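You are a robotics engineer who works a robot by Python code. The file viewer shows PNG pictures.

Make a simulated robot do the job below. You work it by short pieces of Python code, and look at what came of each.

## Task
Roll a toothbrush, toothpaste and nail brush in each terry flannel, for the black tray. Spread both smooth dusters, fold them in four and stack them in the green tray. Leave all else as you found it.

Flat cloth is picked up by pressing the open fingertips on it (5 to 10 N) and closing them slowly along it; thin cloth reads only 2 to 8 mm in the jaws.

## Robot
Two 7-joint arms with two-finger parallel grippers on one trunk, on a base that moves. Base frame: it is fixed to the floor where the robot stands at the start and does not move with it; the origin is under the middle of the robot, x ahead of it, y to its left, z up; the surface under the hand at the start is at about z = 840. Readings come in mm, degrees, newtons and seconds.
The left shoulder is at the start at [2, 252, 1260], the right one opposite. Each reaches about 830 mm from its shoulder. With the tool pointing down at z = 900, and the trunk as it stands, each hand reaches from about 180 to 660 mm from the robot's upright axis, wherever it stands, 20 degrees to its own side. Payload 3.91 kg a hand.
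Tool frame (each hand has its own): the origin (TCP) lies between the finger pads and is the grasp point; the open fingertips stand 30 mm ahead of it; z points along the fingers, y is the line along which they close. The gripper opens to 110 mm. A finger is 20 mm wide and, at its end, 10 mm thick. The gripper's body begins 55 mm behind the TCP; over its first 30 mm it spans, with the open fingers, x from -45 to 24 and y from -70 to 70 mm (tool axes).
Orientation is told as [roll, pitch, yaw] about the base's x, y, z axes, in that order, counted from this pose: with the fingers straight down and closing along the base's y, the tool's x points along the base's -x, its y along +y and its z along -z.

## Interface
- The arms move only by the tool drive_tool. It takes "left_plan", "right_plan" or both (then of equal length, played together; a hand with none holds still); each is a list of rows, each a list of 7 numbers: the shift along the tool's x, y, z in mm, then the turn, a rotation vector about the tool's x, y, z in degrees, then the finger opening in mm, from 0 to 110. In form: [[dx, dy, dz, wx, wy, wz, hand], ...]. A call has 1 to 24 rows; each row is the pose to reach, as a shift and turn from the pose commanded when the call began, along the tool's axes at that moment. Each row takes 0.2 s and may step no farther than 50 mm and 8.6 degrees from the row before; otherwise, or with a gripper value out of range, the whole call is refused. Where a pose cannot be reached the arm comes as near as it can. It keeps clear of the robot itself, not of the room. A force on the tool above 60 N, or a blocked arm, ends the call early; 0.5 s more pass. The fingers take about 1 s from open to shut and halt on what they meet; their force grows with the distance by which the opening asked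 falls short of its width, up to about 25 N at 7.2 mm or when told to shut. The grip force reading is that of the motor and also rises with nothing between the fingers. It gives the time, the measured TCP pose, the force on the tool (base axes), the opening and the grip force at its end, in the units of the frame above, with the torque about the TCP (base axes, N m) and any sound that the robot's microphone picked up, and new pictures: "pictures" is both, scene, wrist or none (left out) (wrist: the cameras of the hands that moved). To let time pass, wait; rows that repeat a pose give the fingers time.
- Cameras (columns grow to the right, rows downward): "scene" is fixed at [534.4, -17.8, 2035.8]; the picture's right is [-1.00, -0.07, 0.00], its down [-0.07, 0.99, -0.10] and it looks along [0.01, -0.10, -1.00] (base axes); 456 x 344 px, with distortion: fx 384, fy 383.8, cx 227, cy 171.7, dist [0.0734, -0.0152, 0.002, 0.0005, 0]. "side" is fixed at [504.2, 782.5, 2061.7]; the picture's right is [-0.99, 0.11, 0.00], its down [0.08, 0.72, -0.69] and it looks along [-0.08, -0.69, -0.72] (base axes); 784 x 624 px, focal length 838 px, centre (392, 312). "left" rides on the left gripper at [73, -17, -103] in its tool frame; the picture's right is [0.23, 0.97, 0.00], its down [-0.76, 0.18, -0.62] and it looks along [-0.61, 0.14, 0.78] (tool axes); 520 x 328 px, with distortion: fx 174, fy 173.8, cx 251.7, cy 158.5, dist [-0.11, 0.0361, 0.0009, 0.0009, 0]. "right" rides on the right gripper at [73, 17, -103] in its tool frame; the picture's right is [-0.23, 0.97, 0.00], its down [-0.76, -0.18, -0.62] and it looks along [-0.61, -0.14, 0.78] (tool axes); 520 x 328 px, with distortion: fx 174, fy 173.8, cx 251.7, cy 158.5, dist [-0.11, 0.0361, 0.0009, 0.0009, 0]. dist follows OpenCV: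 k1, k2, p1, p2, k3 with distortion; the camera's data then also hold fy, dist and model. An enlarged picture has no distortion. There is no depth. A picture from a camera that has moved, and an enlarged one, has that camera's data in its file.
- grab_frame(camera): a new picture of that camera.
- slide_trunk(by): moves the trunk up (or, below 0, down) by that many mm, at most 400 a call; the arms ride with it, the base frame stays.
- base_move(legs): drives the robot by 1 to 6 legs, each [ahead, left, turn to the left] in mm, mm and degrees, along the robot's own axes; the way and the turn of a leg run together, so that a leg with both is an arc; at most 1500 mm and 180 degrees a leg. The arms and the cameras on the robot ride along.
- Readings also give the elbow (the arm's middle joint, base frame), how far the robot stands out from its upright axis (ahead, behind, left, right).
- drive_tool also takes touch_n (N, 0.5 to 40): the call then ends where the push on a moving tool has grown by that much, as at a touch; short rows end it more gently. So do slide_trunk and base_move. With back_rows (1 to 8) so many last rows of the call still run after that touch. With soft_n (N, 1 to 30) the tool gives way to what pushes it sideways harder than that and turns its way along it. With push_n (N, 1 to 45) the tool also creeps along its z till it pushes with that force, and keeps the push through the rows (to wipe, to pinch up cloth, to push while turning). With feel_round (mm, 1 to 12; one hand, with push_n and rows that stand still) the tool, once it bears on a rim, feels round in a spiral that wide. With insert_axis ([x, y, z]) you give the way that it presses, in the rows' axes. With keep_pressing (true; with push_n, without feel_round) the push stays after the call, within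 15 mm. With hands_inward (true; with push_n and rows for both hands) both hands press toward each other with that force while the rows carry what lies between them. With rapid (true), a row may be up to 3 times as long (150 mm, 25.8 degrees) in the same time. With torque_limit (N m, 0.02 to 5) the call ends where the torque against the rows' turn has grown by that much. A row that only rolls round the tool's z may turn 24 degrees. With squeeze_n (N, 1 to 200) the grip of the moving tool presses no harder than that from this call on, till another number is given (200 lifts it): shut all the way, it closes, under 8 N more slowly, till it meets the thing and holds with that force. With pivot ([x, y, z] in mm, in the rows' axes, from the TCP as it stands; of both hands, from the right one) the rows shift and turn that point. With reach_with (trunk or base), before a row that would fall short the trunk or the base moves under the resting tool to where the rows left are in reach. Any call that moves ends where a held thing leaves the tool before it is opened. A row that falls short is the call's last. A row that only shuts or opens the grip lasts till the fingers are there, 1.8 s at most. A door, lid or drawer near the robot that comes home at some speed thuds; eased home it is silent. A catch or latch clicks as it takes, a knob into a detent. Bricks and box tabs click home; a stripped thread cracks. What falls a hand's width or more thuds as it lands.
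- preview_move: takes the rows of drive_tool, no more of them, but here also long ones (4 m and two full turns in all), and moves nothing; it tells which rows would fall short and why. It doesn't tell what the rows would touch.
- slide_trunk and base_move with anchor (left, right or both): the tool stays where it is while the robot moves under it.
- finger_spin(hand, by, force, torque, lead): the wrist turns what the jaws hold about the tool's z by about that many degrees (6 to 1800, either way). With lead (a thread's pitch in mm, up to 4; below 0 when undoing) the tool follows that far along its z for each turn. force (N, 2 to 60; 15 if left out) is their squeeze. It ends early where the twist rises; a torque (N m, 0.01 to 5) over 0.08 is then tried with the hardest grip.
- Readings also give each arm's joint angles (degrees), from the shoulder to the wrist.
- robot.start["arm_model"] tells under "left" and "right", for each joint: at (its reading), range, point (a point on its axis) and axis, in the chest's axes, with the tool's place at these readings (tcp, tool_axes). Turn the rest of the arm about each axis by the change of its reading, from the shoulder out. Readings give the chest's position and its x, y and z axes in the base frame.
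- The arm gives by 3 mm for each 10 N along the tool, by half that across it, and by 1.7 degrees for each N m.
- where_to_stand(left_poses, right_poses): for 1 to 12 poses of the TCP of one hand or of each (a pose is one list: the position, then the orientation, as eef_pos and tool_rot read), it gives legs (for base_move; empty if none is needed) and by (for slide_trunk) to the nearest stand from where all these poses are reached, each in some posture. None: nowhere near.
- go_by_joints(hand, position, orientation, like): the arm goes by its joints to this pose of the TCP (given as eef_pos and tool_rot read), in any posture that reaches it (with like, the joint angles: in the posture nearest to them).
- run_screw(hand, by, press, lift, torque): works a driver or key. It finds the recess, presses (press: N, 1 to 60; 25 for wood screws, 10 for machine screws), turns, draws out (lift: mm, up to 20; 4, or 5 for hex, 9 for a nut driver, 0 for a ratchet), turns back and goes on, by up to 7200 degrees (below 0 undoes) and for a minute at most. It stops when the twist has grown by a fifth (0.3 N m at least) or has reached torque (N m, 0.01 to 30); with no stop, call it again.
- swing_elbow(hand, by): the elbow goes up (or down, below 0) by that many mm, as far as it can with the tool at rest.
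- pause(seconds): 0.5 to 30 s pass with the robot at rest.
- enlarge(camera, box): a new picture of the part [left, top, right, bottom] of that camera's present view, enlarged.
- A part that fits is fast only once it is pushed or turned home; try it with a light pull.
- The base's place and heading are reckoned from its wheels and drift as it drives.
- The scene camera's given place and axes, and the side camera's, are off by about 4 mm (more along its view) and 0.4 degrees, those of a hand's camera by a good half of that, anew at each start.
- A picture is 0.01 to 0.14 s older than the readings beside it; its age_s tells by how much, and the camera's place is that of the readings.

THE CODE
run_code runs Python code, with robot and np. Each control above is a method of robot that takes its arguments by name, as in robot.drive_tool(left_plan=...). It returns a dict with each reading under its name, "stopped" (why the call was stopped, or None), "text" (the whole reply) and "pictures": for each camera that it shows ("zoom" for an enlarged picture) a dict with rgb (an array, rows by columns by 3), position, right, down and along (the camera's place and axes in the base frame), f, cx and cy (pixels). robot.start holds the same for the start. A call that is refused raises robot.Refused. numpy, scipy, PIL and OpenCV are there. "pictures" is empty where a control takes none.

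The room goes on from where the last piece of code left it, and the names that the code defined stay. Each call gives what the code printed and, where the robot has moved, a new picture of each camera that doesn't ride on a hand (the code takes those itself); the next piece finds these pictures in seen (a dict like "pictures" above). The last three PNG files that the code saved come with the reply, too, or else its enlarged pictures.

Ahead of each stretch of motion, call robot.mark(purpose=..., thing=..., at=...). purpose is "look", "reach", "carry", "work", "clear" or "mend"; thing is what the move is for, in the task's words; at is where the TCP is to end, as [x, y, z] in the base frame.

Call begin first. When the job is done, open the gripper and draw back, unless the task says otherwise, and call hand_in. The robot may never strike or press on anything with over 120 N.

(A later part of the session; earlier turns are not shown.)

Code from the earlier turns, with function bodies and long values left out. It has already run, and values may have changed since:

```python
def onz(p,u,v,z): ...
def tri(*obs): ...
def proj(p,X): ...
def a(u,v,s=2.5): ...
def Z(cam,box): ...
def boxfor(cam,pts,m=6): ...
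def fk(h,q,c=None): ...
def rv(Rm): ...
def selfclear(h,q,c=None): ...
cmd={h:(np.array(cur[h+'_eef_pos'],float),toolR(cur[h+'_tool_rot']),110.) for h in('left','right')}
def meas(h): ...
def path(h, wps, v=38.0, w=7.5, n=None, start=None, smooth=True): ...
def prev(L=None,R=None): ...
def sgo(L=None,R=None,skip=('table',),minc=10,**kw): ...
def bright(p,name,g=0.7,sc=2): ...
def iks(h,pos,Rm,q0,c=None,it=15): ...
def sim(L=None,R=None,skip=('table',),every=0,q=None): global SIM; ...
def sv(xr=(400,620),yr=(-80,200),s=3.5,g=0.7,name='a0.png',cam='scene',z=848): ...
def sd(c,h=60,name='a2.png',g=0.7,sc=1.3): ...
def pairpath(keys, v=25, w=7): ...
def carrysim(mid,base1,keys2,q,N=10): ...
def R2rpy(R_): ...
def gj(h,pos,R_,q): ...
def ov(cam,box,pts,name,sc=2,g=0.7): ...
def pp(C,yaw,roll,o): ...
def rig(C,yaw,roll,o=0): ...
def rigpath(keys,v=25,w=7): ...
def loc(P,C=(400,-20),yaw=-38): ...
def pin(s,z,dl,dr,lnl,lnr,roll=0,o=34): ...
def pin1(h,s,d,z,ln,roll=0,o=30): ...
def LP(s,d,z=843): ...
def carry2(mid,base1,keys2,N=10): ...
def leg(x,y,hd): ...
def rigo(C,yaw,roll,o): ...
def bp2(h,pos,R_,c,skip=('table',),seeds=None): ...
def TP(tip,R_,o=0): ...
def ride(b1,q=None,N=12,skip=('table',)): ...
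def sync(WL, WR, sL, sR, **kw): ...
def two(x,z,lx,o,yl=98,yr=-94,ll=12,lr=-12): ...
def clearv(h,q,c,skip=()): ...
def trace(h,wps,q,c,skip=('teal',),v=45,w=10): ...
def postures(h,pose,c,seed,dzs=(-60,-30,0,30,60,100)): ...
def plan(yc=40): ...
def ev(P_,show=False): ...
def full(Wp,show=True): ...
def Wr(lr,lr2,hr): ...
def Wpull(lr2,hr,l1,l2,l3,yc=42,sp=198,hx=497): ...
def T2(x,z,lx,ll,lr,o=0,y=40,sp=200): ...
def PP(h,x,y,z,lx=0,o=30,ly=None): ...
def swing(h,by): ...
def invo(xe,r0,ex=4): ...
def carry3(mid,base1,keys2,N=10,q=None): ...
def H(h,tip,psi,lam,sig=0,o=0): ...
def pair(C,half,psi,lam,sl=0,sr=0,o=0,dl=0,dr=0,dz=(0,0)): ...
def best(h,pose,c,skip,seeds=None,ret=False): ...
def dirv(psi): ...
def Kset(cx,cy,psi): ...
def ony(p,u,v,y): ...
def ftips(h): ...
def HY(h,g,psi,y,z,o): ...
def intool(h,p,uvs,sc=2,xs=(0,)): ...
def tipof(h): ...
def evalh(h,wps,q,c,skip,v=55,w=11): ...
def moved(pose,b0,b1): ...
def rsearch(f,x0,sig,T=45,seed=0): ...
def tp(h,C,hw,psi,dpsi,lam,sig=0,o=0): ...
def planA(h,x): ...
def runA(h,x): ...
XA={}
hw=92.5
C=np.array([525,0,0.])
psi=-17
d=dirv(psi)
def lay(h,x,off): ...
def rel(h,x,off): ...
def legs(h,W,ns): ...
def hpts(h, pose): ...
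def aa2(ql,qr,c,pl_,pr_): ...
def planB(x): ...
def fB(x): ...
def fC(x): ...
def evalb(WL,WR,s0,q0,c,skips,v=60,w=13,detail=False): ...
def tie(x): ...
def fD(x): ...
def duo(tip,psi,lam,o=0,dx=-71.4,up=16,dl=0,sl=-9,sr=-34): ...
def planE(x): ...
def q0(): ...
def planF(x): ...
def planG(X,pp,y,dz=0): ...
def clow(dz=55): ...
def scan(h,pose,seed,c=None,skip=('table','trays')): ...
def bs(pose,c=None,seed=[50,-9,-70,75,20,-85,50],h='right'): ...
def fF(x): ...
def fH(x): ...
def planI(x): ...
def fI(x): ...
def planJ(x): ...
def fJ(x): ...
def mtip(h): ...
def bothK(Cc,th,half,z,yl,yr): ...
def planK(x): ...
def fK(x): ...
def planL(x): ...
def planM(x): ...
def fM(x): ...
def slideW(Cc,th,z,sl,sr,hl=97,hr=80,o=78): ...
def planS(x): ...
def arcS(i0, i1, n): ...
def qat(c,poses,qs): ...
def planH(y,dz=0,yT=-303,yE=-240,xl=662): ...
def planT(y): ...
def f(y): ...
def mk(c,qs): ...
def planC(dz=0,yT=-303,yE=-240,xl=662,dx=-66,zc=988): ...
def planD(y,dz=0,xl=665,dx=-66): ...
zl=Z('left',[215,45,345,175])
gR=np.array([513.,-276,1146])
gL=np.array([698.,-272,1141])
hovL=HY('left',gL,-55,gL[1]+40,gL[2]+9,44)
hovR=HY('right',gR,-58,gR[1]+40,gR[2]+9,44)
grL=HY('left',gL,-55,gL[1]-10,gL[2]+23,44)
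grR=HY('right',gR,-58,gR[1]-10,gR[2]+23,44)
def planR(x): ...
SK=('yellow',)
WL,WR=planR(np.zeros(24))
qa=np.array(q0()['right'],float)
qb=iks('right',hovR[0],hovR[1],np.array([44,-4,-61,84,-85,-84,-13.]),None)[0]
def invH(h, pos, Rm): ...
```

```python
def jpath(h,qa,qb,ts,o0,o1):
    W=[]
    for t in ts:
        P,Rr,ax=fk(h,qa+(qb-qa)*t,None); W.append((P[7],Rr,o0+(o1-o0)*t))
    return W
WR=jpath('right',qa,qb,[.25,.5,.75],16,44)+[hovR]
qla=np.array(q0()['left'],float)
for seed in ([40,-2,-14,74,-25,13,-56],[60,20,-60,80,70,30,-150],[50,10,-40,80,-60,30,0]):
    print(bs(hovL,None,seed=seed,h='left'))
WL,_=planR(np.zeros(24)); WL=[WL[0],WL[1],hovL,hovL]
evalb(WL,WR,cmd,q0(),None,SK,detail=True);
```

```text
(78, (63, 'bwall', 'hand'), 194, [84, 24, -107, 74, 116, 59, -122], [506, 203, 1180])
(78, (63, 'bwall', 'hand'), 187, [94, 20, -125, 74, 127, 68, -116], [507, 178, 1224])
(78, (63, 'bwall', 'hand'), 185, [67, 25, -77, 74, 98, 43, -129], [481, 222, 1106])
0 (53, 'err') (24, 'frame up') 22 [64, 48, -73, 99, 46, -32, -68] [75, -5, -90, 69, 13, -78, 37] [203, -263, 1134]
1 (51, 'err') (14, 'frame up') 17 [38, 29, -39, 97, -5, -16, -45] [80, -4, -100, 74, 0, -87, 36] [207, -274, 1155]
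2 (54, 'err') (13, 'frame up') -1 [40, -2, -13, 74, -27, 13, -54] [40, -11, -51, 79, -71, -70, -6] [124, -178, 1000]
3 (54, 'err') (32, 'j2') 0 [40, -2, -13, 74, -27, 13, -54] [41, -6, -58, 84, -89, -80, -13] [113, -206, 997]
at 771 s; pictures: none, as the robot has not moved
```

```python
qrg=iks('right',grR[0],grR[1],qb,None)[0]
for seed in ([40,-2,-13,74,-27,13,-54],[67,25,-77,74,98,43,-129]):
    rs=scan('left',grL,seed,None,skip=SK)
    for t in rs[::4]:
        print(t, round(aa2(np.array(t[3],float),qrg,None,grL,grR)))
    print()
```

```text
(43, (28, 'bwall', 'hand'), 166, [91, 11, -121, 53, 124, 59, -108], [485, 130, 1208]) 37
(43, (28, 'bwall', 'hand'), 169, [85, 14, -107, 53, 113, 53, -112], [486, 143, 1182]) 40
(43, (28, 'bwall', 'hand'), 169, [79, 15, -93, 53, 103, 47, -115], [481, 152, 1155]) 39
(43, (28, 'bwall', 'hand'), 164, [73, 14, -79, 53, 91, 41, -116], [472, 155, 1129]) 31
(43, (28, 'bwall', 'hand'), 155, [67, 12, -66, 53, 79, 34, -115], [460, 154, 1105]) 23
(43, (28, 'bwall', 'hand'), 145, [63, 10, -54, 53, 65, 29, -112], [445, 149, 1086]) 23
(43, (28, 'bwall', 'hand'), 134, [59, 7, -44, 53, 51, 25, -106], [430, 141, 1072]) 16
(43, (28, 'bwall', 'hand'), 124, [57, 4, -35, 53, 35, 22, -98], [417, 132, 1062]) 12
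(43, (28, 'bwall', 'hand'), 115, [55, 1, -28, 53, 20, 20, -89], [405, 124, 1055]) 5
(43, (28, 'bwall', 'hand'), 106, [54, -2, -21, 53, 4, 19, -79], [394, 115, 1050]) 0
(43, (28, 'bwall', 'hand'), 99, [53, -5, -15, 53, -12, 20, -69], [384, 105, 1048]) -7
(40, (28, 'bwall', 'hand'), 91, [52, -8, -8, 53, -28, 21, -59], [373, 94, 1047]) -11
(23, (28, 'bwall', 'hand'), 85, [52, -11, -2, 53, -40, 22, -53], [364, 85, 1048]) -17
(-2, (28, 'bwall', 'hand'), 78, [52, -15, 6, 53, -55, 26, -45], [351, 70, 1051]) -25
(-30, (28, 'bwall', 'hand'), 73, [53, -20, 17, 53, -70, 30, -40], [338, 53, 1060]) -34
(-36, (28, 'bwall', 'hand'), 72, [53, -21, 19, 53, -72, 31, -39], [336, 50, 1062]) -37
(-36, (28, 'bwall', 'hand'), 72, [53, -21, 19, 53, -72, 31, -39], [336, 50, 1062]) -37
(-36, (28, 'bwall', 'hand'), 72, [53, -21, 19, 53, -72, 31, -39], [336, 50, 1062]) -37
(-36, (28, 'bwall', 'hand'), 72, [53, -21, 19, 53, -72, 31, -39], [336, 50, 1062]) -37
(-36, (28, 'bwall', 'hand'), 72, [53, -21, 19, 53, -72, 31, -39], [336, 50, 1062]) -37
(-36, (28, 'bwall', 'hand'), 72, [53, -21, 19, 53, -72, 31, -39], [336, 50, 1062]) -37
(-36, (28, 'bwall', 'hand'), 72, [53, -21, 19, 53, -72, 31, -39], [336, 50, 1062]) -37
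(-36, (28, 'bwall', 'hand'), 72, [53, -21, 19, 53, -72, 31, -39], [336, 50, 1062]) -37

(6, (28, 'bwall', 'hand'), 139, [99, 4, -145, 53, 142, 68, -99], [471, 97, 1245]) 34
(43, (28, 'bwall', 'hand'), 156, [95, 8, -132, 53, 132, 63, -105], [481, 116, 1226]) 34
(43, (28, 'bwall', 'hand'), 167, [90, 12, -118, 53, 122, 58, -109], [486, 133, 1202]) 40
(43, (28, 'bwall', 'hand'), 170, [84, 14, -104, 53, 111, 52, -113], [485, 145, 1176]) 38
(43, (28, 'bwall', 'hand'), 168, [78, 15, -90, 53, 100, 45, -115], [480, 153, 1149]) 39
(43, (28, 'bwall', 'hand'), 164, [73, 14, -79, 53, 92, 41, -116], [473, 155, 1130]) 31
(43, (28, 'bwall', 'hand'), 156, [67, 12, -66, 53, 79, 35, -115], [460, 154, 1106]) 23
(43, (28, 'bwall', 'hand'), 145, [63, 10, -54, 53, 66, 29, -112], [445, 149, 1086]) 23
(43, (28, 'bwall', 'hand'), 134, [59, 7, -44, 53, 51, 25, -106], [431, 141, 1072]) 16
(43, (28, 'bwall', 'hand'), 124, [57, 4, -35, 53, 36, 22, -98], [417, 133, 1062]) 12
(43, (28, 'bwall', 'hand'), 115, [55, 1, -28, 53, 20, 20, -89], [406, 124, 1055]) 5
(43, (28, 'bwall', 'hand'), 107, [54, -2, -21, 53, 4, 19, -79], [395, 115, 1051]) 0
(43, (28, 'bwall', 'hand'), 99, [53, -5, -15, 53, -12, 20, -69], [384, 105, 1048]) -7
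(40, (28, 'bwall', 'hand'), 91, [52, -8, -8, 53, -27, 21, -59], [373, 94, 1047]) -11
(18, (28, 'bwall', 'hand'), 84, [52, -12, -1, 53, -43, 23, -51], [361, 82, 1048]) -22
(-8, (28, 'bwall', 'hand'), 77, [52, -16, 9, 53, -58, 27, -44], [348, 67, 1053]) -25
(-36, (28, 'bwall', 'hand'), 72, [53, -21, 19, 53, -72, 31, -39], [336, 50, 1062]) -37
at 771 s; pictures: none, as the robot has not moved
```

```python
qlb=iks('left',hovL[0],hovL[1],np.array([76,25,-90,74,106,51,-126.]),None)[0]; print(qlb.round())
for t in np.linspace(0,1,9):
    q=qla+(qlb-qla)*t; P,Rr,ax=fk('left',q,None); print(round(t,2),invH('left',P[7],Rr),clearv('left',q,None,()),P[3].round(),round(aa2(q,qa,None,(P[7],Rr,30),cmd['right'])))
WL=jpath('left',qla,qlb,np.linspace(0,1,9)[1:-1],16,44)+[hovL]
evalb(WL,[cmd['right']]*8,cmd,q0(),None,SK,detail=True)
for t in np.linspace(0,1,9):
    q=qa+(qb-qa)*t; P,Rr,ax=fk('right',q,None); print(round(t,2),round(aa2(qlb,q,None,hovL,(P[7],Rr,30))))
```

```text
[  75.   26.  -91.   74.  106.   51. -126.]
0.0 (array([ 645., -160.,  925.]), array([-94., -26., -13.])) (33, 'bwall', 'hand') [ 505.  225. 1164.] 10
0.12 (array([ 631., -203.,  941.]), array([-98., -38., -14.])) (40, 'bwall', 'hand') [ 504.  224. 1161.] 0
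0.25 (array([ 621., -238.,  966.]), array([-102.,  -50.,  -17.])) (47, 'bwall', 'hand') [ 503.  223. 1158.] -5
0.38 (array([ 616., -264.,  998.]), array([-108.,  -62.,  -24.])) (52, 'bwall', 'hand') [ 502.  222. 1155.] -7
0.5 (array([ 617., -280., 1032.]), array([-120.,  -73.,  -38.])) (53, 'yellow', 'hand') [ 501.  221. 1152.] -8
0.62 (array([ 624., -284., 1068.]), array([-156.,  -80.,  -79.])) (47, 'yellow', 'hand') [ 500.  220. 1149.] -18
0.75 (array([ 637., -277., 1101.]), array([ -32., -102.,   40.])) (48, 'yellow', 'hand') [ 498.  219. 1146.] -28
0.88 (array([ 653., -260., 1129.]), array([ -51., -109.,   13.])) (58, 'yellow', 'hand') [ 497.  218. 1143.] -37
1.0 (array([ 670., -232., 1150.]), array([ -55., -117.,   -0.])) (63, 'bwall', 'hand') [ 496.  217. 1140.] -46
0 (54, 'err') (36, 'frame up') 22 [75, 27, -80, 72, 72, -44, -107] [71, -7, -79, 65, 28, -77, 38] [201, -251, 1119]
1 (54, 'err') (36, 'frame up') 17 [72, 27, -76, 72, 74, -34, -111] [71, -7, -79, 65, 28, -77, 38] [201, -251, 1119]
2 (53, 'err') (36, 'frame up') 15 [69, 26, -72, 72, 77, -23, -116] [71, -7, -79, 65, 28, -77, 38] [201, -251, 1119]
3 (51, 'err') (36, 'frame up') 14 [67, 25, -69, 73, 82, -12, -121] [71, -7, -79, 65, 28, -77, 38] [201, -251, 1119]
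4 (54, 'err') (36, 'frame up') 4 [71, 26, -78, 73, 85, 6, -117] [71, -7, -79, 65, 28, -77, 38] [201, -251, 1119]
5 (54, 'err') (36, 'frame up') -6 [64, 24, -69, 73, 83, 13, -121] [71, -7, -79, 65, 28, -77, 38] [201, -251, 1119]
6 (54, 'err') (36, 'frame up') -15 [60, 23, -63, 74, 83, 22, -125] [71, -7, -79, 65, 28, -77, 38] [201, -251, 1119]
7 (52, 'err') (36, 'frame up') -24 [56, 21, -58, 74, 84, 32, -129] [71, -7, -79, 65, 28, -77, 38] [201, -251, 1119]
0.0 -45
0.12 -41
0.25 -37
0.38 -32
0.5 -24
0.62 -13
0.75 1
0.88 19
1.0 43
at 771 s; pictures: none, as the robot has not moved
```

```python
for t in np.linspace(0,1,13):
    q=qa+(qb-qa)*t; P,Rr,ax=fk('right',q,None); print(round(t,2),round(aa2(qla,q,None,cmd['left'],(P[7],Rr,16))),end=' | ')
print()
s1={'left':cmd['left'],'right':hovR}; q1={'left':qla,'right':qb}
def planL(x):
    return [H('left',[630+x[0],-200+x[1],960+x[2]],-92+x[3],-50+x[4],-12+x[5],30),H('left',[635+x[6],-240+x[7],1050+x[8]],-75+x[9],-85+x[10],x[11],44),hovL,grL]
def f(x):
    o,q=evalb(planL(x),[hovR]*3+[grR],s1,q1,None,SK,v=30,w=7)
    return min(o[:,0].min(),o[:,2].min()-12,40)-0.02*np.abs(x).sum()-0.1*abs(q['left'][2]+90)
xL=rsearch(f,np.zeros(12),[15,20,15,10,8,8,15,20,15,10,8,8],T=50); print(xL.round())
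evalb(planL(xL),[hovR]*3+[grR],s1,q1,None,SK,v=30,w=7,detail=True);
```

```text
0.0 10 | 0.08 9 | 0.17 9 | 0.25 12 | 0.33 16 | 0.42 20 | 0.5 25 | 0.58 29 | 0.67 36 | 0.75 42 | 0.83 52 | 0.92 63 | 1.0 79 | 
evals 339 score 37.7
[ 16.   0.   0.  18.   5.   7. -40.  -1.  -5.   1.   8.  10.]
0 (51, 'bwall hand') (54, 'err') 92 [74, 29, -78, 78, 56, -43, -76] [44, -4, -62, 84, -85, -84, -13] [119, -219, 1004]
1 (52, 'err') (54, 'err') 67 [72, 34, -81, 84, 97, -6, -114] [44, -4, -62, 84, -85, -84, -13] [119, -219, 1004]
2 (52, 'err') (54, 'err') 65 [73, 26, -88, 74, 105, 49, -127] [44, -4, -62, 84, -85, -84, -13] [119, -219, 1004]
3 (43, 'bwall hand') (46, 'frame up') 55 [77, 15, -89, 53, 100, 45, -115] [49, -3, -58, 78, -82, -79, -9] [134, -239, 1024]
at 771 s; pictures: none, as the robot has not moved
```

```python
robot.mark(purpose='reach',thing='yellow duster',at=hovR[0].round().tolist())
r=gj('right',hovR[0],hovR[1],qb)
print(mtip('right'))
```

```text
t=774.4 stop=None
 l p=[639.8, -146.4, 950.8] rpy=[26.2, 11.3, -178.8] w=14.5 gf=0.1 F=[0.0, -0.4, 0.1] q=[78, 28, -83, 72, 70, -55, -103] el=[505, 225, 1164] clr=[(32, 'bwall', 'hand'), (39, 'brail', 'wrist')]
 r p=[473.8, -212.8, 1141.6] rpy=[-117.0, -0.1, 31.9] w=16.8 gf=0.0 F=[-0.6, 1.1, 0.1] q=[63, 1, -85, 84, -62, -104, -7] el=[160, -281, 1075] clr=[(0, 'frame', 'up'), (18, 'rwall', 'up')] ['stops so far: 3']
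[ 487.90507932 -235.50574082 1155.21969425]
at 774 s; pictures: scene, side
```

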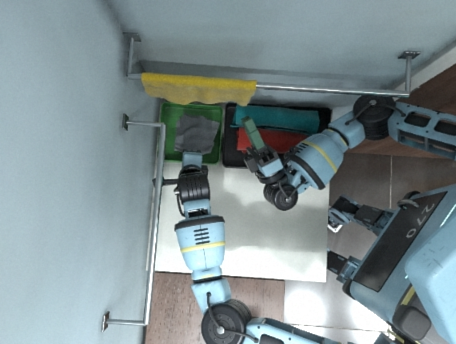

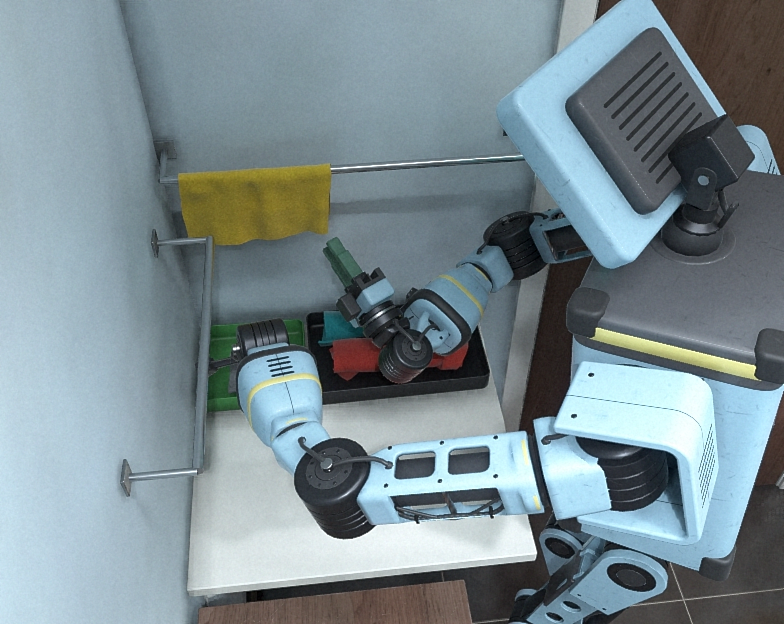

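```python
r=swing('right',-66)
robot.mark(purpose='reach',thing='yellow duster',at=hovL[0].round().tolist())
W=planL(xL)[:3]
L=path('left',W,v=32,w=7.5); n=len(L); print(n)
R=[(hovR[0],hovR[1],16+(44-16)*min(1,(k+1)/4)) for k in range(n)]
sim(L,R,SK,every=0); print(prev(L,R))
```

```text
t=775.5 stop=None
 l p=[639.8, -146.2, 951.0] rpy=[26.2, 11.3, -178.8] w=14.5 gf=0.0 F=[0.1, -0.3, 0.2] q=[78, 28, -83, 72, 70, -55, -103] el=[505, 225, 1164] clr=[(33, 'bwall', 'hand'), (39, 'brail', 'wrist')]
 r p=[473.6, -213.1, 1141.6] rpy=[-117.0, -0.1, 31.8] w=16.8 gf=0.0 F=[-0.3, 1.3, -0.2] q=[45, -4, -63, 83, -84, -86, -13] el=[122, -225, 1009] clr=[(55, 'frame', 'up'), (73, 'rwall', 'up')] ['stops so far: 3']
tool moved [-0.2  0.2  0.2]
15
sim left {'c': (36, 'bwall', 'hand', 0), 's': 112, 'e': 0.1} [  43.    8.  -29.   74.   36.   15. -104.] [ 389.  183. 1009.]
sim right {'c': (54, 'frame', 'up', 0), 's': 70, 'e': 0} [ 45.  -3. -63.  84. -83. -86. -13.] [ 122. -226. 1009.]
sim arm-arm 0
preview: every row is in reach
every row is in reach
at 776 s; pictures: scene, side
```

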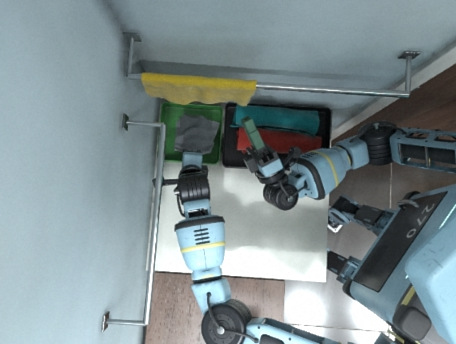

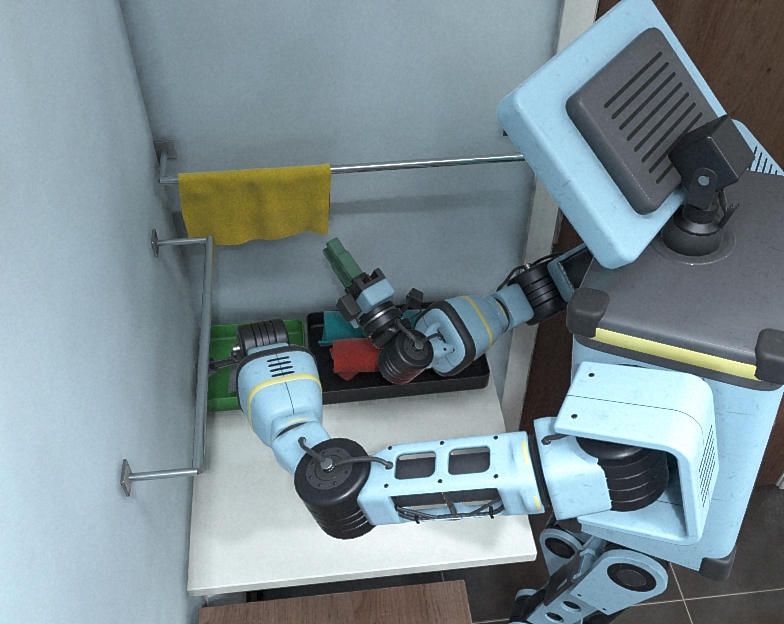

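```python
L,R=sync(W,[hovR]*3,cmd['left'],cmd['right'],v=30,w=7)
R=[(hovR[0],hovR[1],16+(44-16)*min(1,(k+1)/4)) for k in range(len(L))]
q=sim(L,R,SK,every=2)
r=sgo(L,R,skip=SK,minc=10,pictures='wrist')
pl=r['pictures']['left']; pr=r['pictures']['right']
bright(pl,'a1.png',0.8,2); bright(pr,'a2.png',0.8,2)
sd([610,-260,1150],150,'a0.png',g=0.9)
```

```text
0 left [ 77.  29. -82.  73.  68. -52. -97.] [ 504.  230. 1161.] (36, 'bwall', 'hand')
0 right [ 45.  -3. -63.  84. -83. -86. -13.] [ 122. -226. 1009.] (54, 'frame', 'up')
2 left [ 75.  29. -79.  76.  61. -46. -83.] [ 502.  237. 1152.] (47, 'bwall', 'hand')
2 right [ 45.  -3. -63.  84. -83. -86. -13.] [ 122. -226. 1009.] (54, 'frame', 'up')
4 left [ 73.  31. -76.  80.  57. -38. -77.] [ 500.  248. 1142.] (57, 'brail', 'wrist')
4 right [ 45.  -3. -63.  84. -83. -86. -13.] [ 122. -226. 1009.] (54, 'frame', 'up')
6 left [ 70.  33. -74.  83.  60. -27. -81.] [ 498.  263. 1133.] (63, 'bwall', 'hand')
6 right [ 45.  -3. -63.  84. -83. -86. -13.] [ 122. -226. 1009.] (54, 'frame', 'up')
8 left [ 70.  34. -76.  84.  72. -14. -93.] [ 498.  269. 1132.] (69, 'bwall', 'hand')
8 right [ 45.  -3. -63.  84. -83. -86. -13.] [ 122. -226. 1009.] (54, 'frame', 'up')
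10 left [  77.   35.  -90.   84.  110.    7. -124.] [ 508.  267. 1162.] (71, 'bwall', 'hand')
10 right [ 45.  -3. -63.  84. -83. -86. -13.] [ 122. -226. 1009.] (54, 'frame', 'up')
12 left [  76.   34.  -91.   84.  111.   22. -127.] [ 506.  262. 1155.] (70, 'bwall', 'hand')
12 right [ 45.  -3. -63.  84. -83. -86. -13.] [ 122. -226. 1009.] (54, 'frame', 'up')
14 left [  73.   31.  -87.   80.  107.   35. -128.] [ 498.  247. 1138.] (68, 'bwall', 'hand')
14 right [ 45.  -3. -63.  84. -83. -86. -13.] [ 122. -226. 1009.] (54, 'frame', 'up')
16 left [  71.   25.  -84.   74.  102.   47. -128.] [ 489.  220. 1124.] (63, 'bwall', 'hand')
16 right [ 45.  -3. -63.  84. -83. -86. -13.] [ 122. -226. 1009.] (54, 'frame', 'up')
sim left {'c': (36, 'bwall', 'hand', 0), 's': 190, 'e': 0.3} [  71.   25.  -84.   74.  102.   47. -128.] [ 489.  220. 1124.]
sim right {'c': (54, 'frame', 'up', 0), 's': 70, 'e': 0} [ 45.  -3. -63.  84. -83. -86. -13.] [ 122. -226. 1009.]
sim arm-arm 36
sim left {'c': (36, 'bwall', 'hand', 0), 's': 190, 'e': 0.3} [  71.   25.  -84.   74.  102.   47. -128.] [ 489.  220. 1124.]
sim right {'c': (54, 'frame', 'up', 0), 's': 70, 'e': 0} [ 45.  -3. -63.  84. -83. -86. -13.] [ 122. -226. 1009.]
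sim arm-arm 36
preview: every row is in reach
t=779.5 stop=None
 l p=[654.3, -211.1, 1136.2] rpy=[116.9, 0.3, -144.9] w=44.5 gf=0.0 F=[-0.2, -0.6, 0.1] q=[44, 8, -29, 74, 37, 14, -106] el=[389, 183, 1009] clr=[(63, 'bwall', 'hand'), (66, 'brail', 'hand')]
 r p=[474.8, -213.4, 1141.5] rpy=[-117.1, -0.1, 32.1] w=43.5 gf=0.1 F=[-0.6, 1.3, -0.2] q=[46, -3, -64, 84, -83, -86, -12] el=[123, -226, 1010] clr=[(54, 'frame', 'up'), (72, 'rwall', 'up')] ["left joints allow a turn about the tool's z of: [140.0, -300.0]", "right joints allow a turn about the tool's z of: [180.0, -160.0]", 'stops so far: 3']
at 779 s; pictures: scene, side, a1.png, a2.png, a0.png
```

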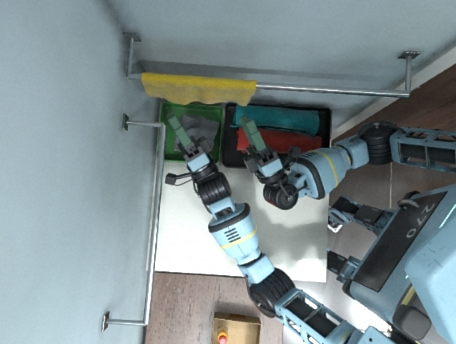

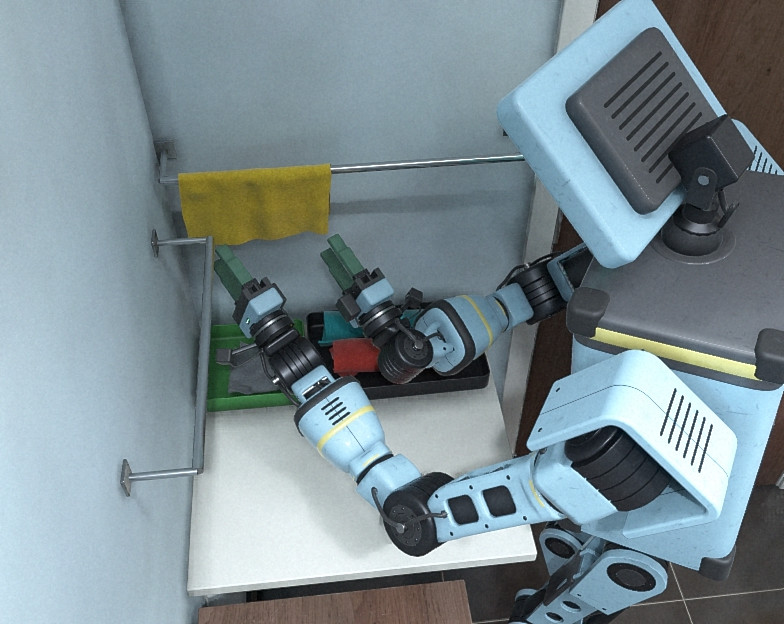

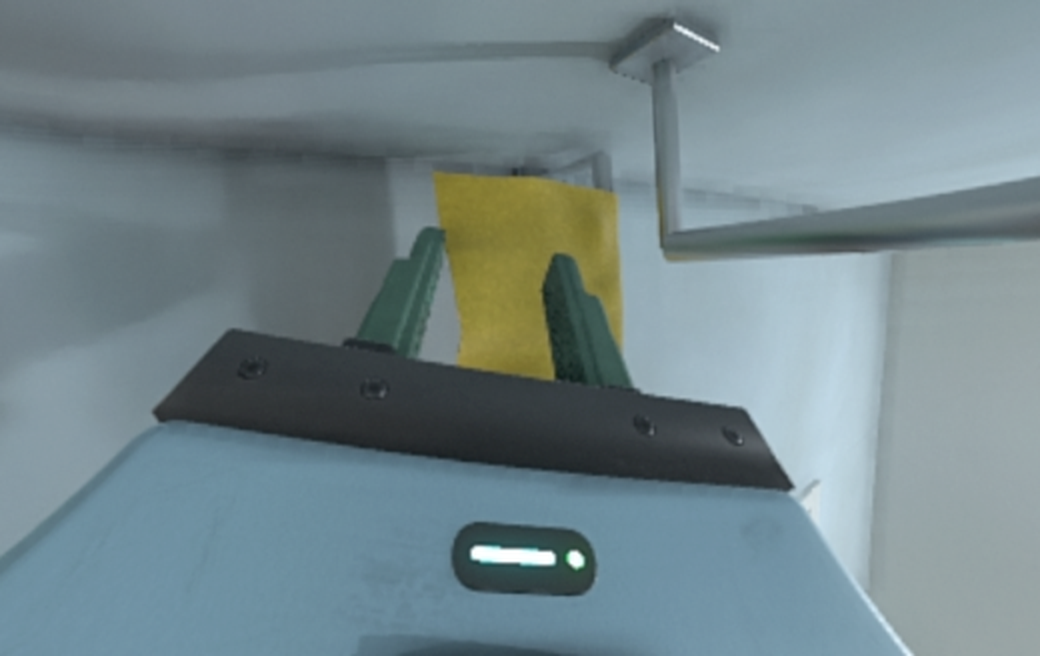

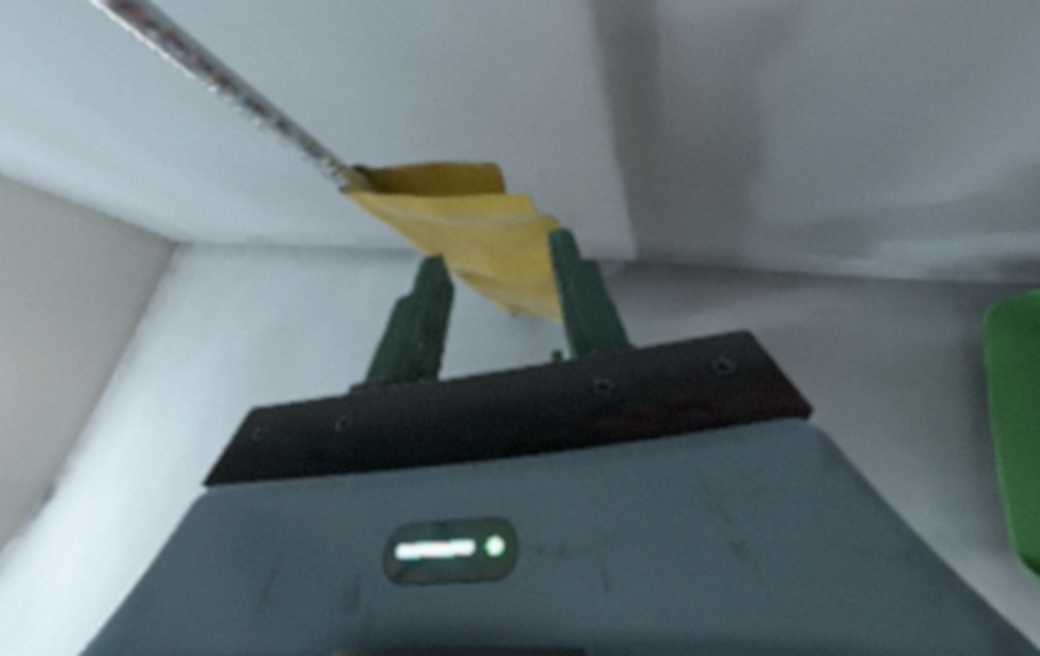

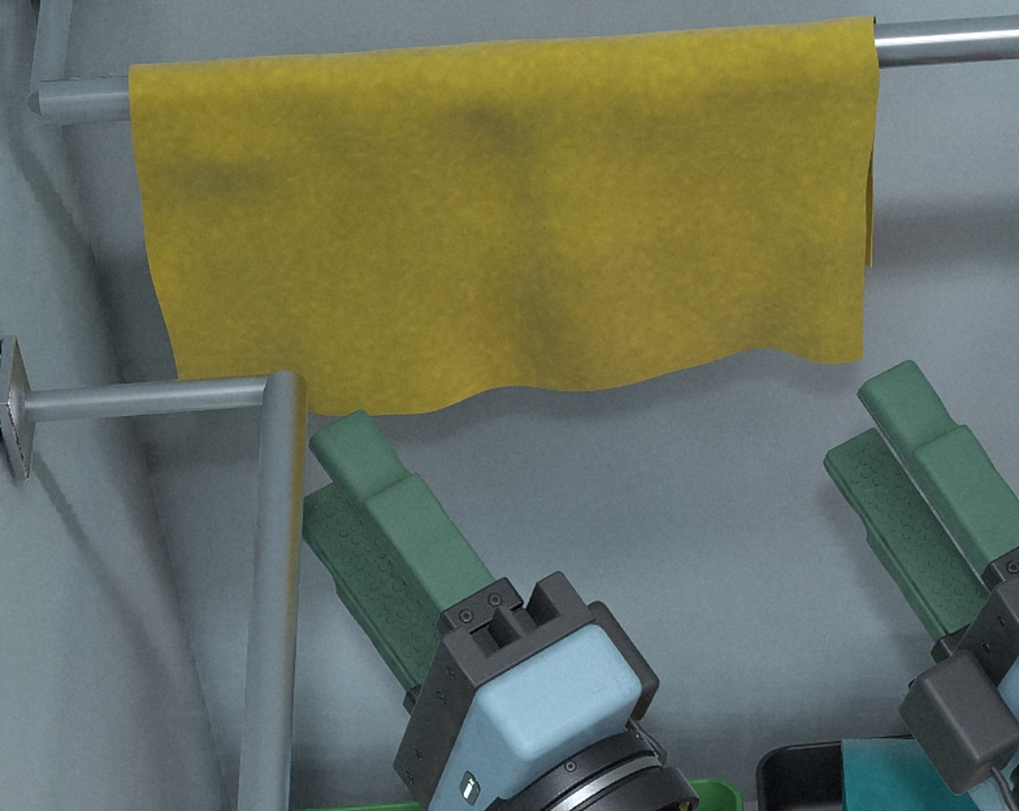

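```python
ps=Z('scene',boxfor('scene',[[470,-310,1150],[750,-200,1150],[470,-200,1150],[750,-310,1150]])); bright(ps,'a0.png',0.8,2.2)
print(ps['rgb'].shape)
zl=Z('left',[190,60,320,190]); bright(zl,'a1.png',0.8,2); zr=Z('right',[200,60,320,170]); bright(zr,'a2.png',0.8,2)
for yy in (-266,-272,-278): print(yy,'L corner',ony(zl,*proj(zl,np.array([onz(pl,*a(434,172,2),1141)]))[0],yy) )
```

```text
(347, 456, 3)
-266 L corner [ 715.9 -266.  1133.9]
-272 L corner [ 717.7 -272.  1136. ]
-278 L corner [ 719.5 -278.  1138. ]
at 779 s; pictures: a0.png, a1.png, a2.png
```

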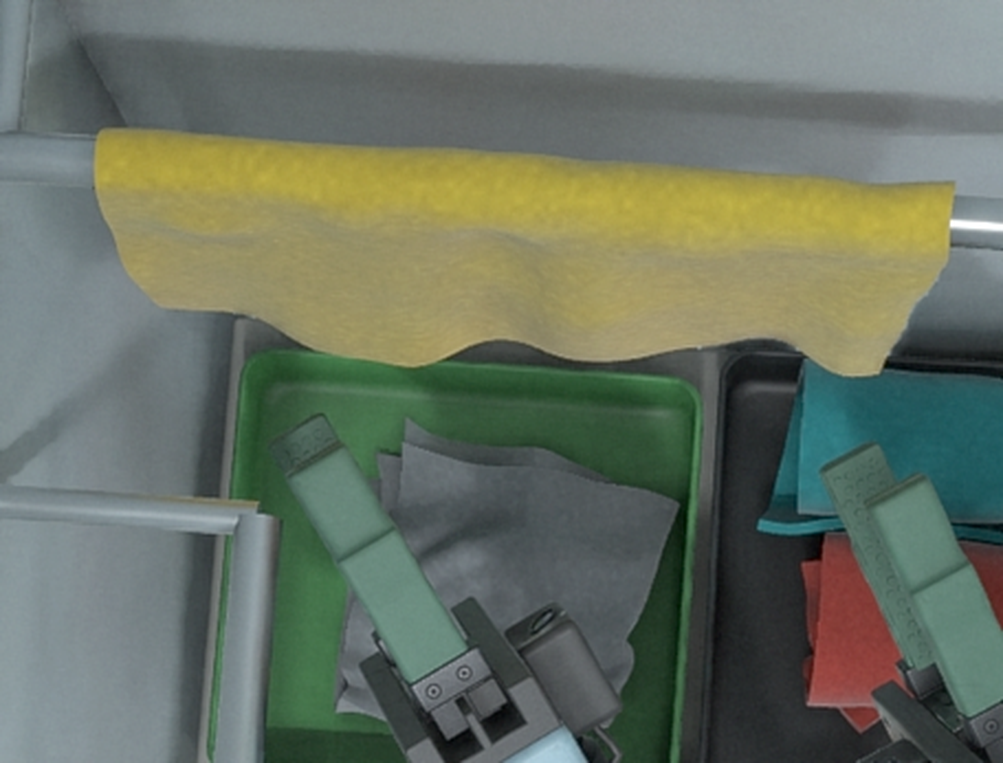

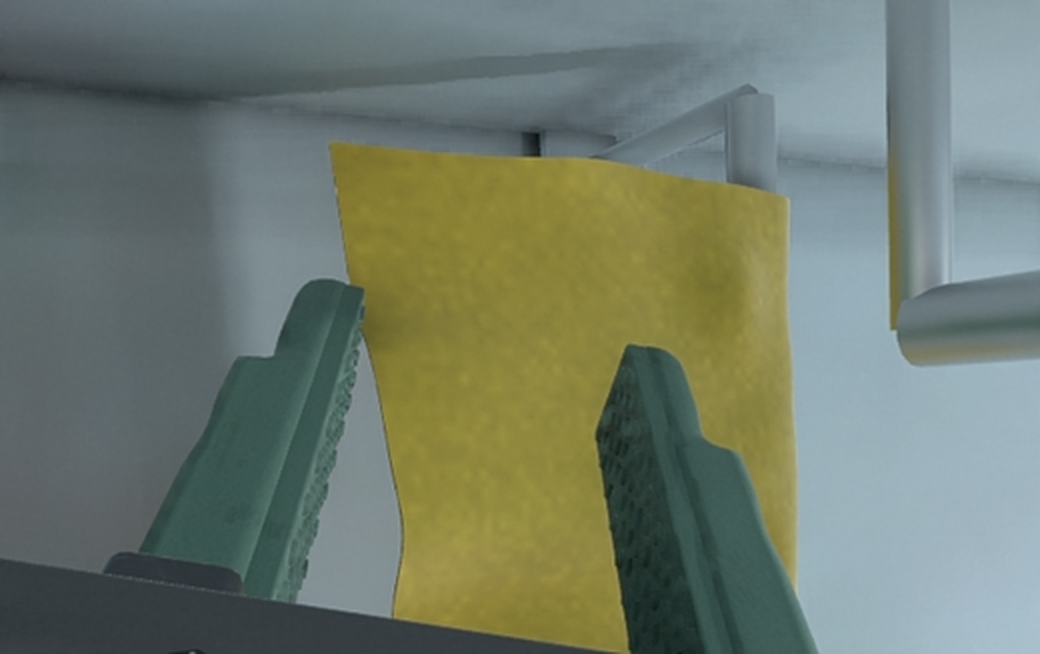

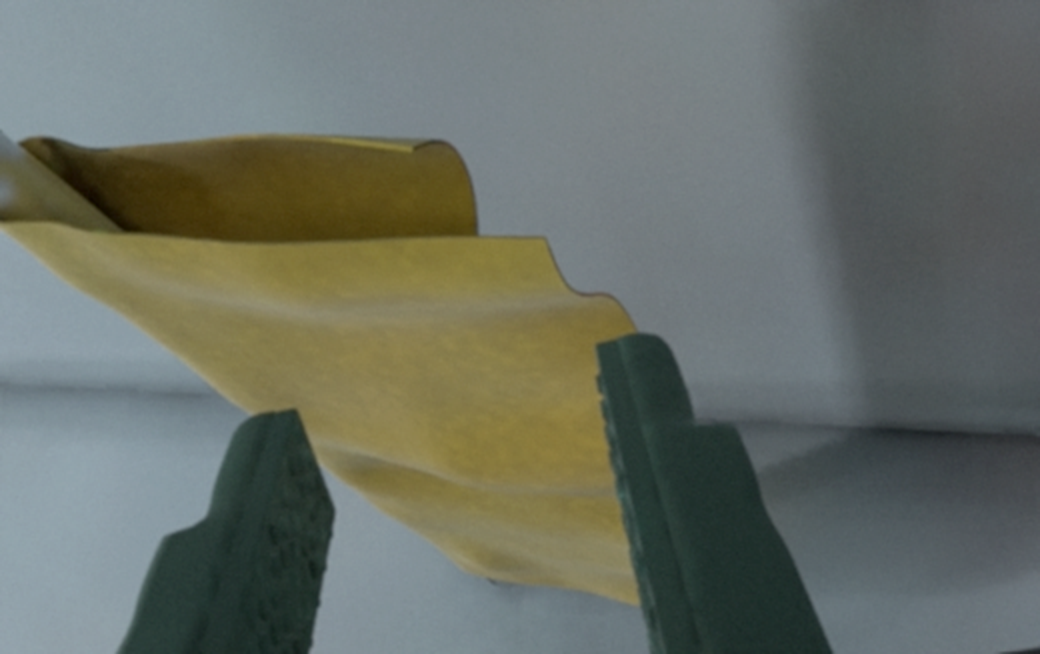

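```python
print('far corner',tri((ps,*a(160,307,2.2)),(zl,*a(331,143,2))))
print('near corner',tri((ps,*a(879,372,2.2)),(zr,*a(545,238,2))))
print('back near corner',[ony(zr,*a(412,151,2),yy) for yy in(-283,-290,-297)])
print('hem 2',tri((ps,*a(800,345,2.2)),(zr,*a(610,296,2))))
# finger tips seen from the scene camera vs told
for h,uv in(('left',(298,426)),('right',(848,457))):
    p,Rm=meas(h); 
    c=[p+Rm@[0,s*27,30] for s in(1,-1)]; lo=min(c,key=lambda v:v[2]); print(h,'told lower tip',lo.round(1),'seen',onz(ps,*a(*uv,2.2),lo[2]).round(1))
for u,v in [(160,307),(200,310),(245,316),(290,338),(330,355),(410,366),(740,343),(780,340),(810,355),(840,372),(879,372)]: print((u,v),onz(ps,*a(u,v,2.2),1138 if u<500 else 1145).round(1))
```

```text
far corner (array([ 720.7, -275.1, 1140.6]), [2.2, 2.2])
near corner (array([ 492.4, -268.5, 1152.1]), [2.6, 2.6])
back near corner [array([ 482.7, -283. , 1177.7]), array([ 490.6, -290. , 1184.3]), array([ 498.4, -297. , 1191. ])]
hem 2 (array([ 518.3, -275.1, 1151.3]), [1.8, 1.8])
left told lower tip [ 676.8 -243.  1125.7] seen [ 678.4 -242.8 1125.7]
right told lower tip [ 495.5 -246.4 1131.1] seen [ 501.3 -243.9 1131.1]
(160, 307) [ 723.4 -275.2 1138. ]
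(200, 310) [ 710.7 -275.1 1138. ]
(245, 316) [ 696.2 -274.2 1138. ]
(290, 338) [ 681.3 -268.1 1138. ]
(330, 355) [ 668.2 -263.5 1138. ]
(410, 366) [ 642.5 -261.7 1138. ]
(740, 343) [ 538.3 -274.7 1145. ]
(780, 340) [ 525.7 -276.5 1145. ]
(810, 355) [ 515.9 -272.4 1145. ]
(840, 372) [ 506.1 -267.6 1145. ]
(879, 372) [ 493.8 -268.5 1145. ]
at 779 s; pictures: none, as the robot has not moved
```

```python
gR=np.array([514.,-277,1151]); gL=np.array([695.,-274,1137.5])
def HH(dy,dz,o): return HY('left',gL,-55,gL[1]+dy,gL[2]+dz,o),HY('right',gR,-58,gR[1]+dy,gR[2]+dz,o)
K=[HH(18,10,44),HH(-6,11.5,44),HH(-9,24,40)]
robot.mark(purpose='reach',thing='yellow duster',at=K[-1][0][0].round().tolist())
L=legs('left',[k[0] for k in K],[1,2,2]); R=legs('right',[k[1] for k in K],[1,2,2])
evalb([k[0] for k in K],[k[1] for k in K],cmd,q0(),None,SK,detail=True)
r=sgo(L,R,skip=SK,minc=10,pictures='wrist')
zl=Z('left',[190,60,320,190]); bright(zl,'a1.png',0.8,2); zr=Z('right',[180,50,320,180]); bright(zr,'a2.png',0.8,2)
sd([610,-260,1150],150,'a0.png',g=0.9)
```

```text
0 (54, 'err') (49, 'frame up') 29 [49, 6, -33, 65, 37, 19, -103] [48, -3, -62, 81, -82, -83, -11] [129, -236, 1018]
1 (49, 'bwall hand') (41, 'frame up') 27 [55, 4, -36, 53, 37, 24, -99] [50, -2, -60, 77, -80, -81, -8] [135, -244, 1027]
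2 (47, 'bwall hand') (39, 'frame up') 28 [56, 4, -36, 54, 37, 22, -100] [51, -2, -59, 78, -79, -81, -10] [138, -246, 1031]
sim left {'c': (31, 'bwall', 'hand', 4), 's': 116, 'e': 0} [  56.    4.  -36.   54.   37.   22. -100.] [ 416.  133. 1060.]
sim right {'c': (34, 'frame', 'up', 4), 's': 79, 'e': 0.1} [ 51.  -2. -59.  78. -79. -81. -10.] [ 138. -246. 1031.]
sim arm-arm -3
preview: every row is in reach
t=781.2 stop=None
 l p=[684.9, -261.7, 1146.8] rpy=[117.0, 0.3, -144.9] w=39.5 gf=0.0 F=[-0.1, -0.3, 0.2] q=[56, 3, -35, 54, 36, 22, -99] el=[414, 132, 1059] clr=[(20, 'yellow', 'hand'), (33, 'bwall', 'hand')]
 r p=[505.7, -263.3, 1162.1] rpy=[-117.0, 0.3, 32.1] w=39.5 gf=0.1 F=[-0.6, 1.1, -0.2] q=[50, -2, -59, 79, -79, -80, -10] el=[137, -245, 1030] clr=[(23, 'yellow', 'hand'), (35, 'frame', 'up')] ["left joints allow a turn about the tool's z of: [120.0, -290.0]", "right joints allow a turn about the tool's z of: [180.0, -190.0]", 'stops so far: 3']
at 781 s; pictures: scene, side, a1.png, a2.png, a0.png
```

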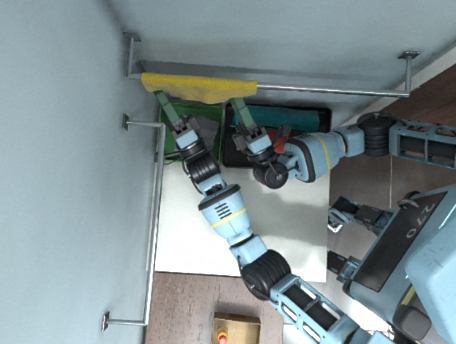

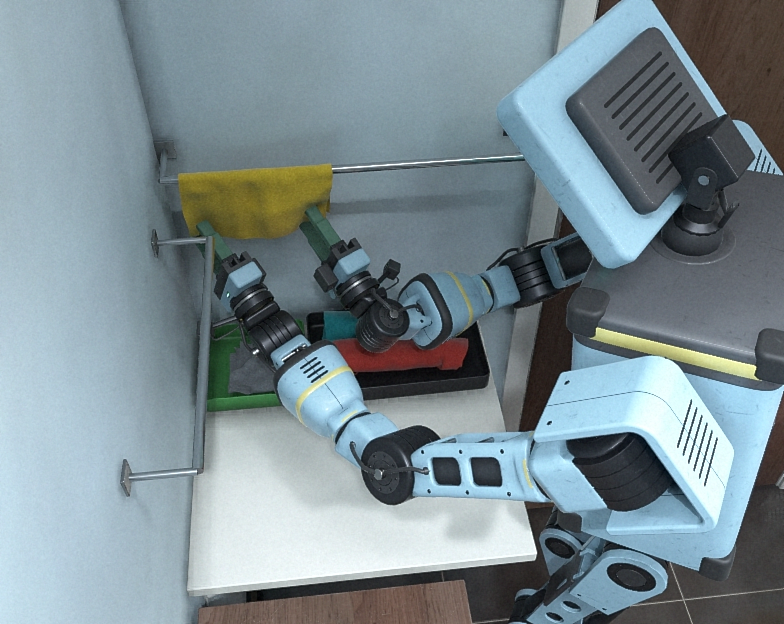

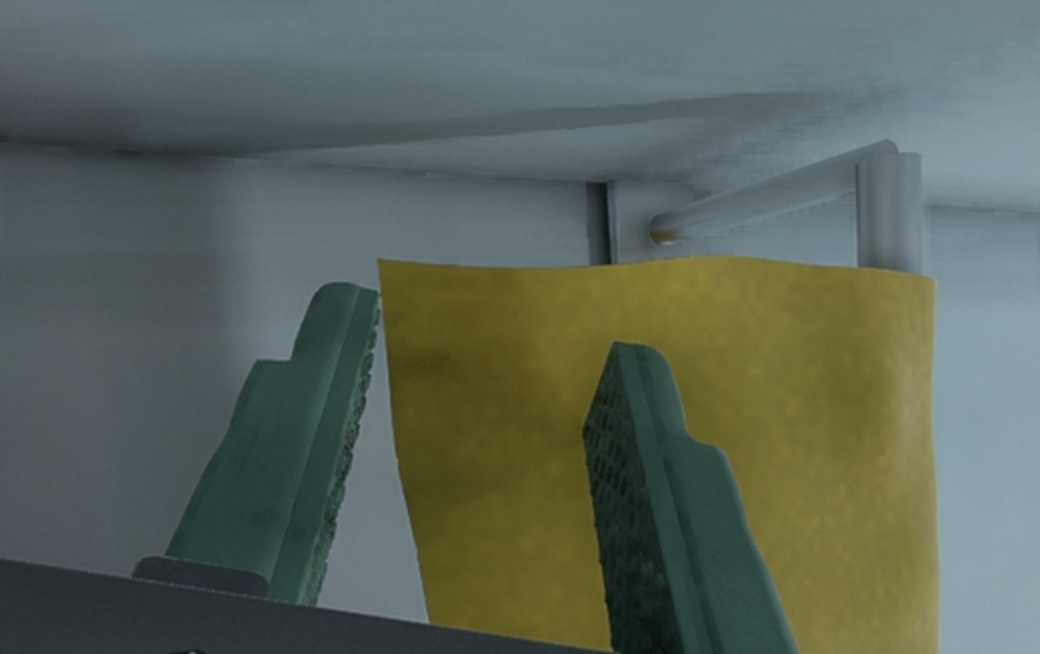

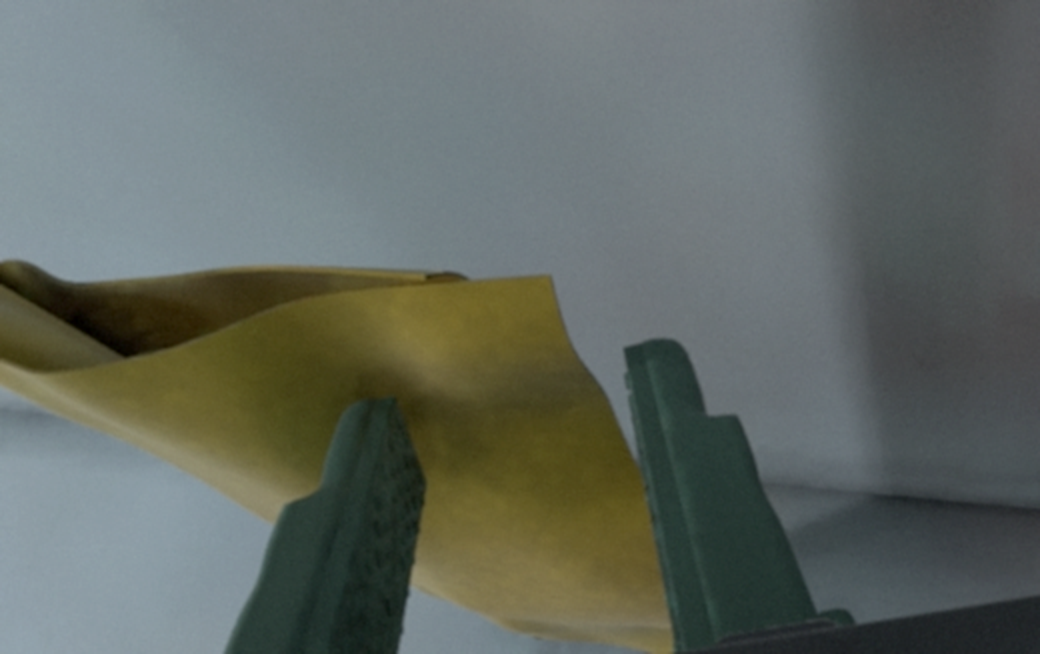

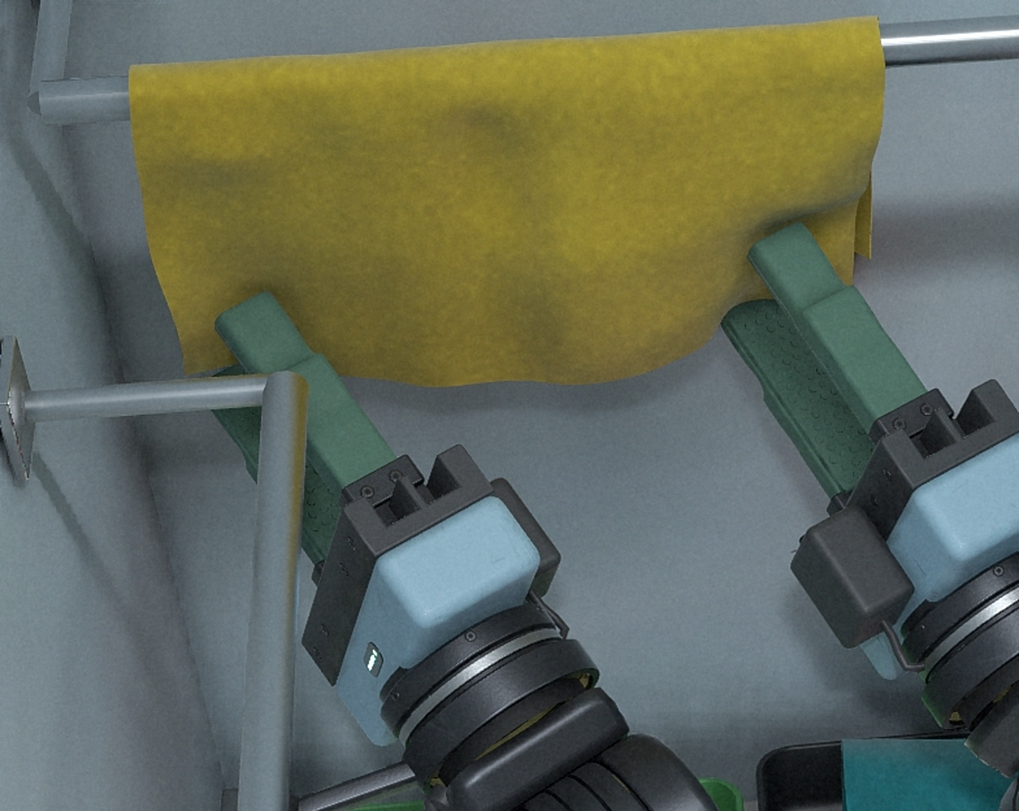

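```python
ps=Z('scene',boxfor('scene',[[470,-320,1150],[570,-240,1150],[470,-240,1150],[570,-320,1150]])); bright(ps,'a0.png',0.8,2.2)
ps2=Z('scene',boxfor('scene',[[650,-320,1150],[750,-240,1150],[650,-240,1150],[750,-320,1150]])); bright(ps2,'a1.png',0.8,2.2)
pd=sd([520,-280,1160],55,'a2.png',g=0.9)
for h in('left','right'):
    p,Rm=meas(h)
    for s in(1,-1): print(h,[(p+Rm@[xx,s*20,30]).round() for xx in(-10,10)])
```

```text
left [array([ 687., -282., 1178.]), array([ 703., -270., 1178.])]
left [array([ 697., -297., 1143.]), array([ 714., -285., 1143.])]
right [array([ 533., -288., 1158.]), array([ 516., -299., 1158.])]
right [array([ 524., -273., 1193.]), array([ 507., -283., 1194.])]
at 781 s; pictures: a0.png, a1.png, a2.png
```

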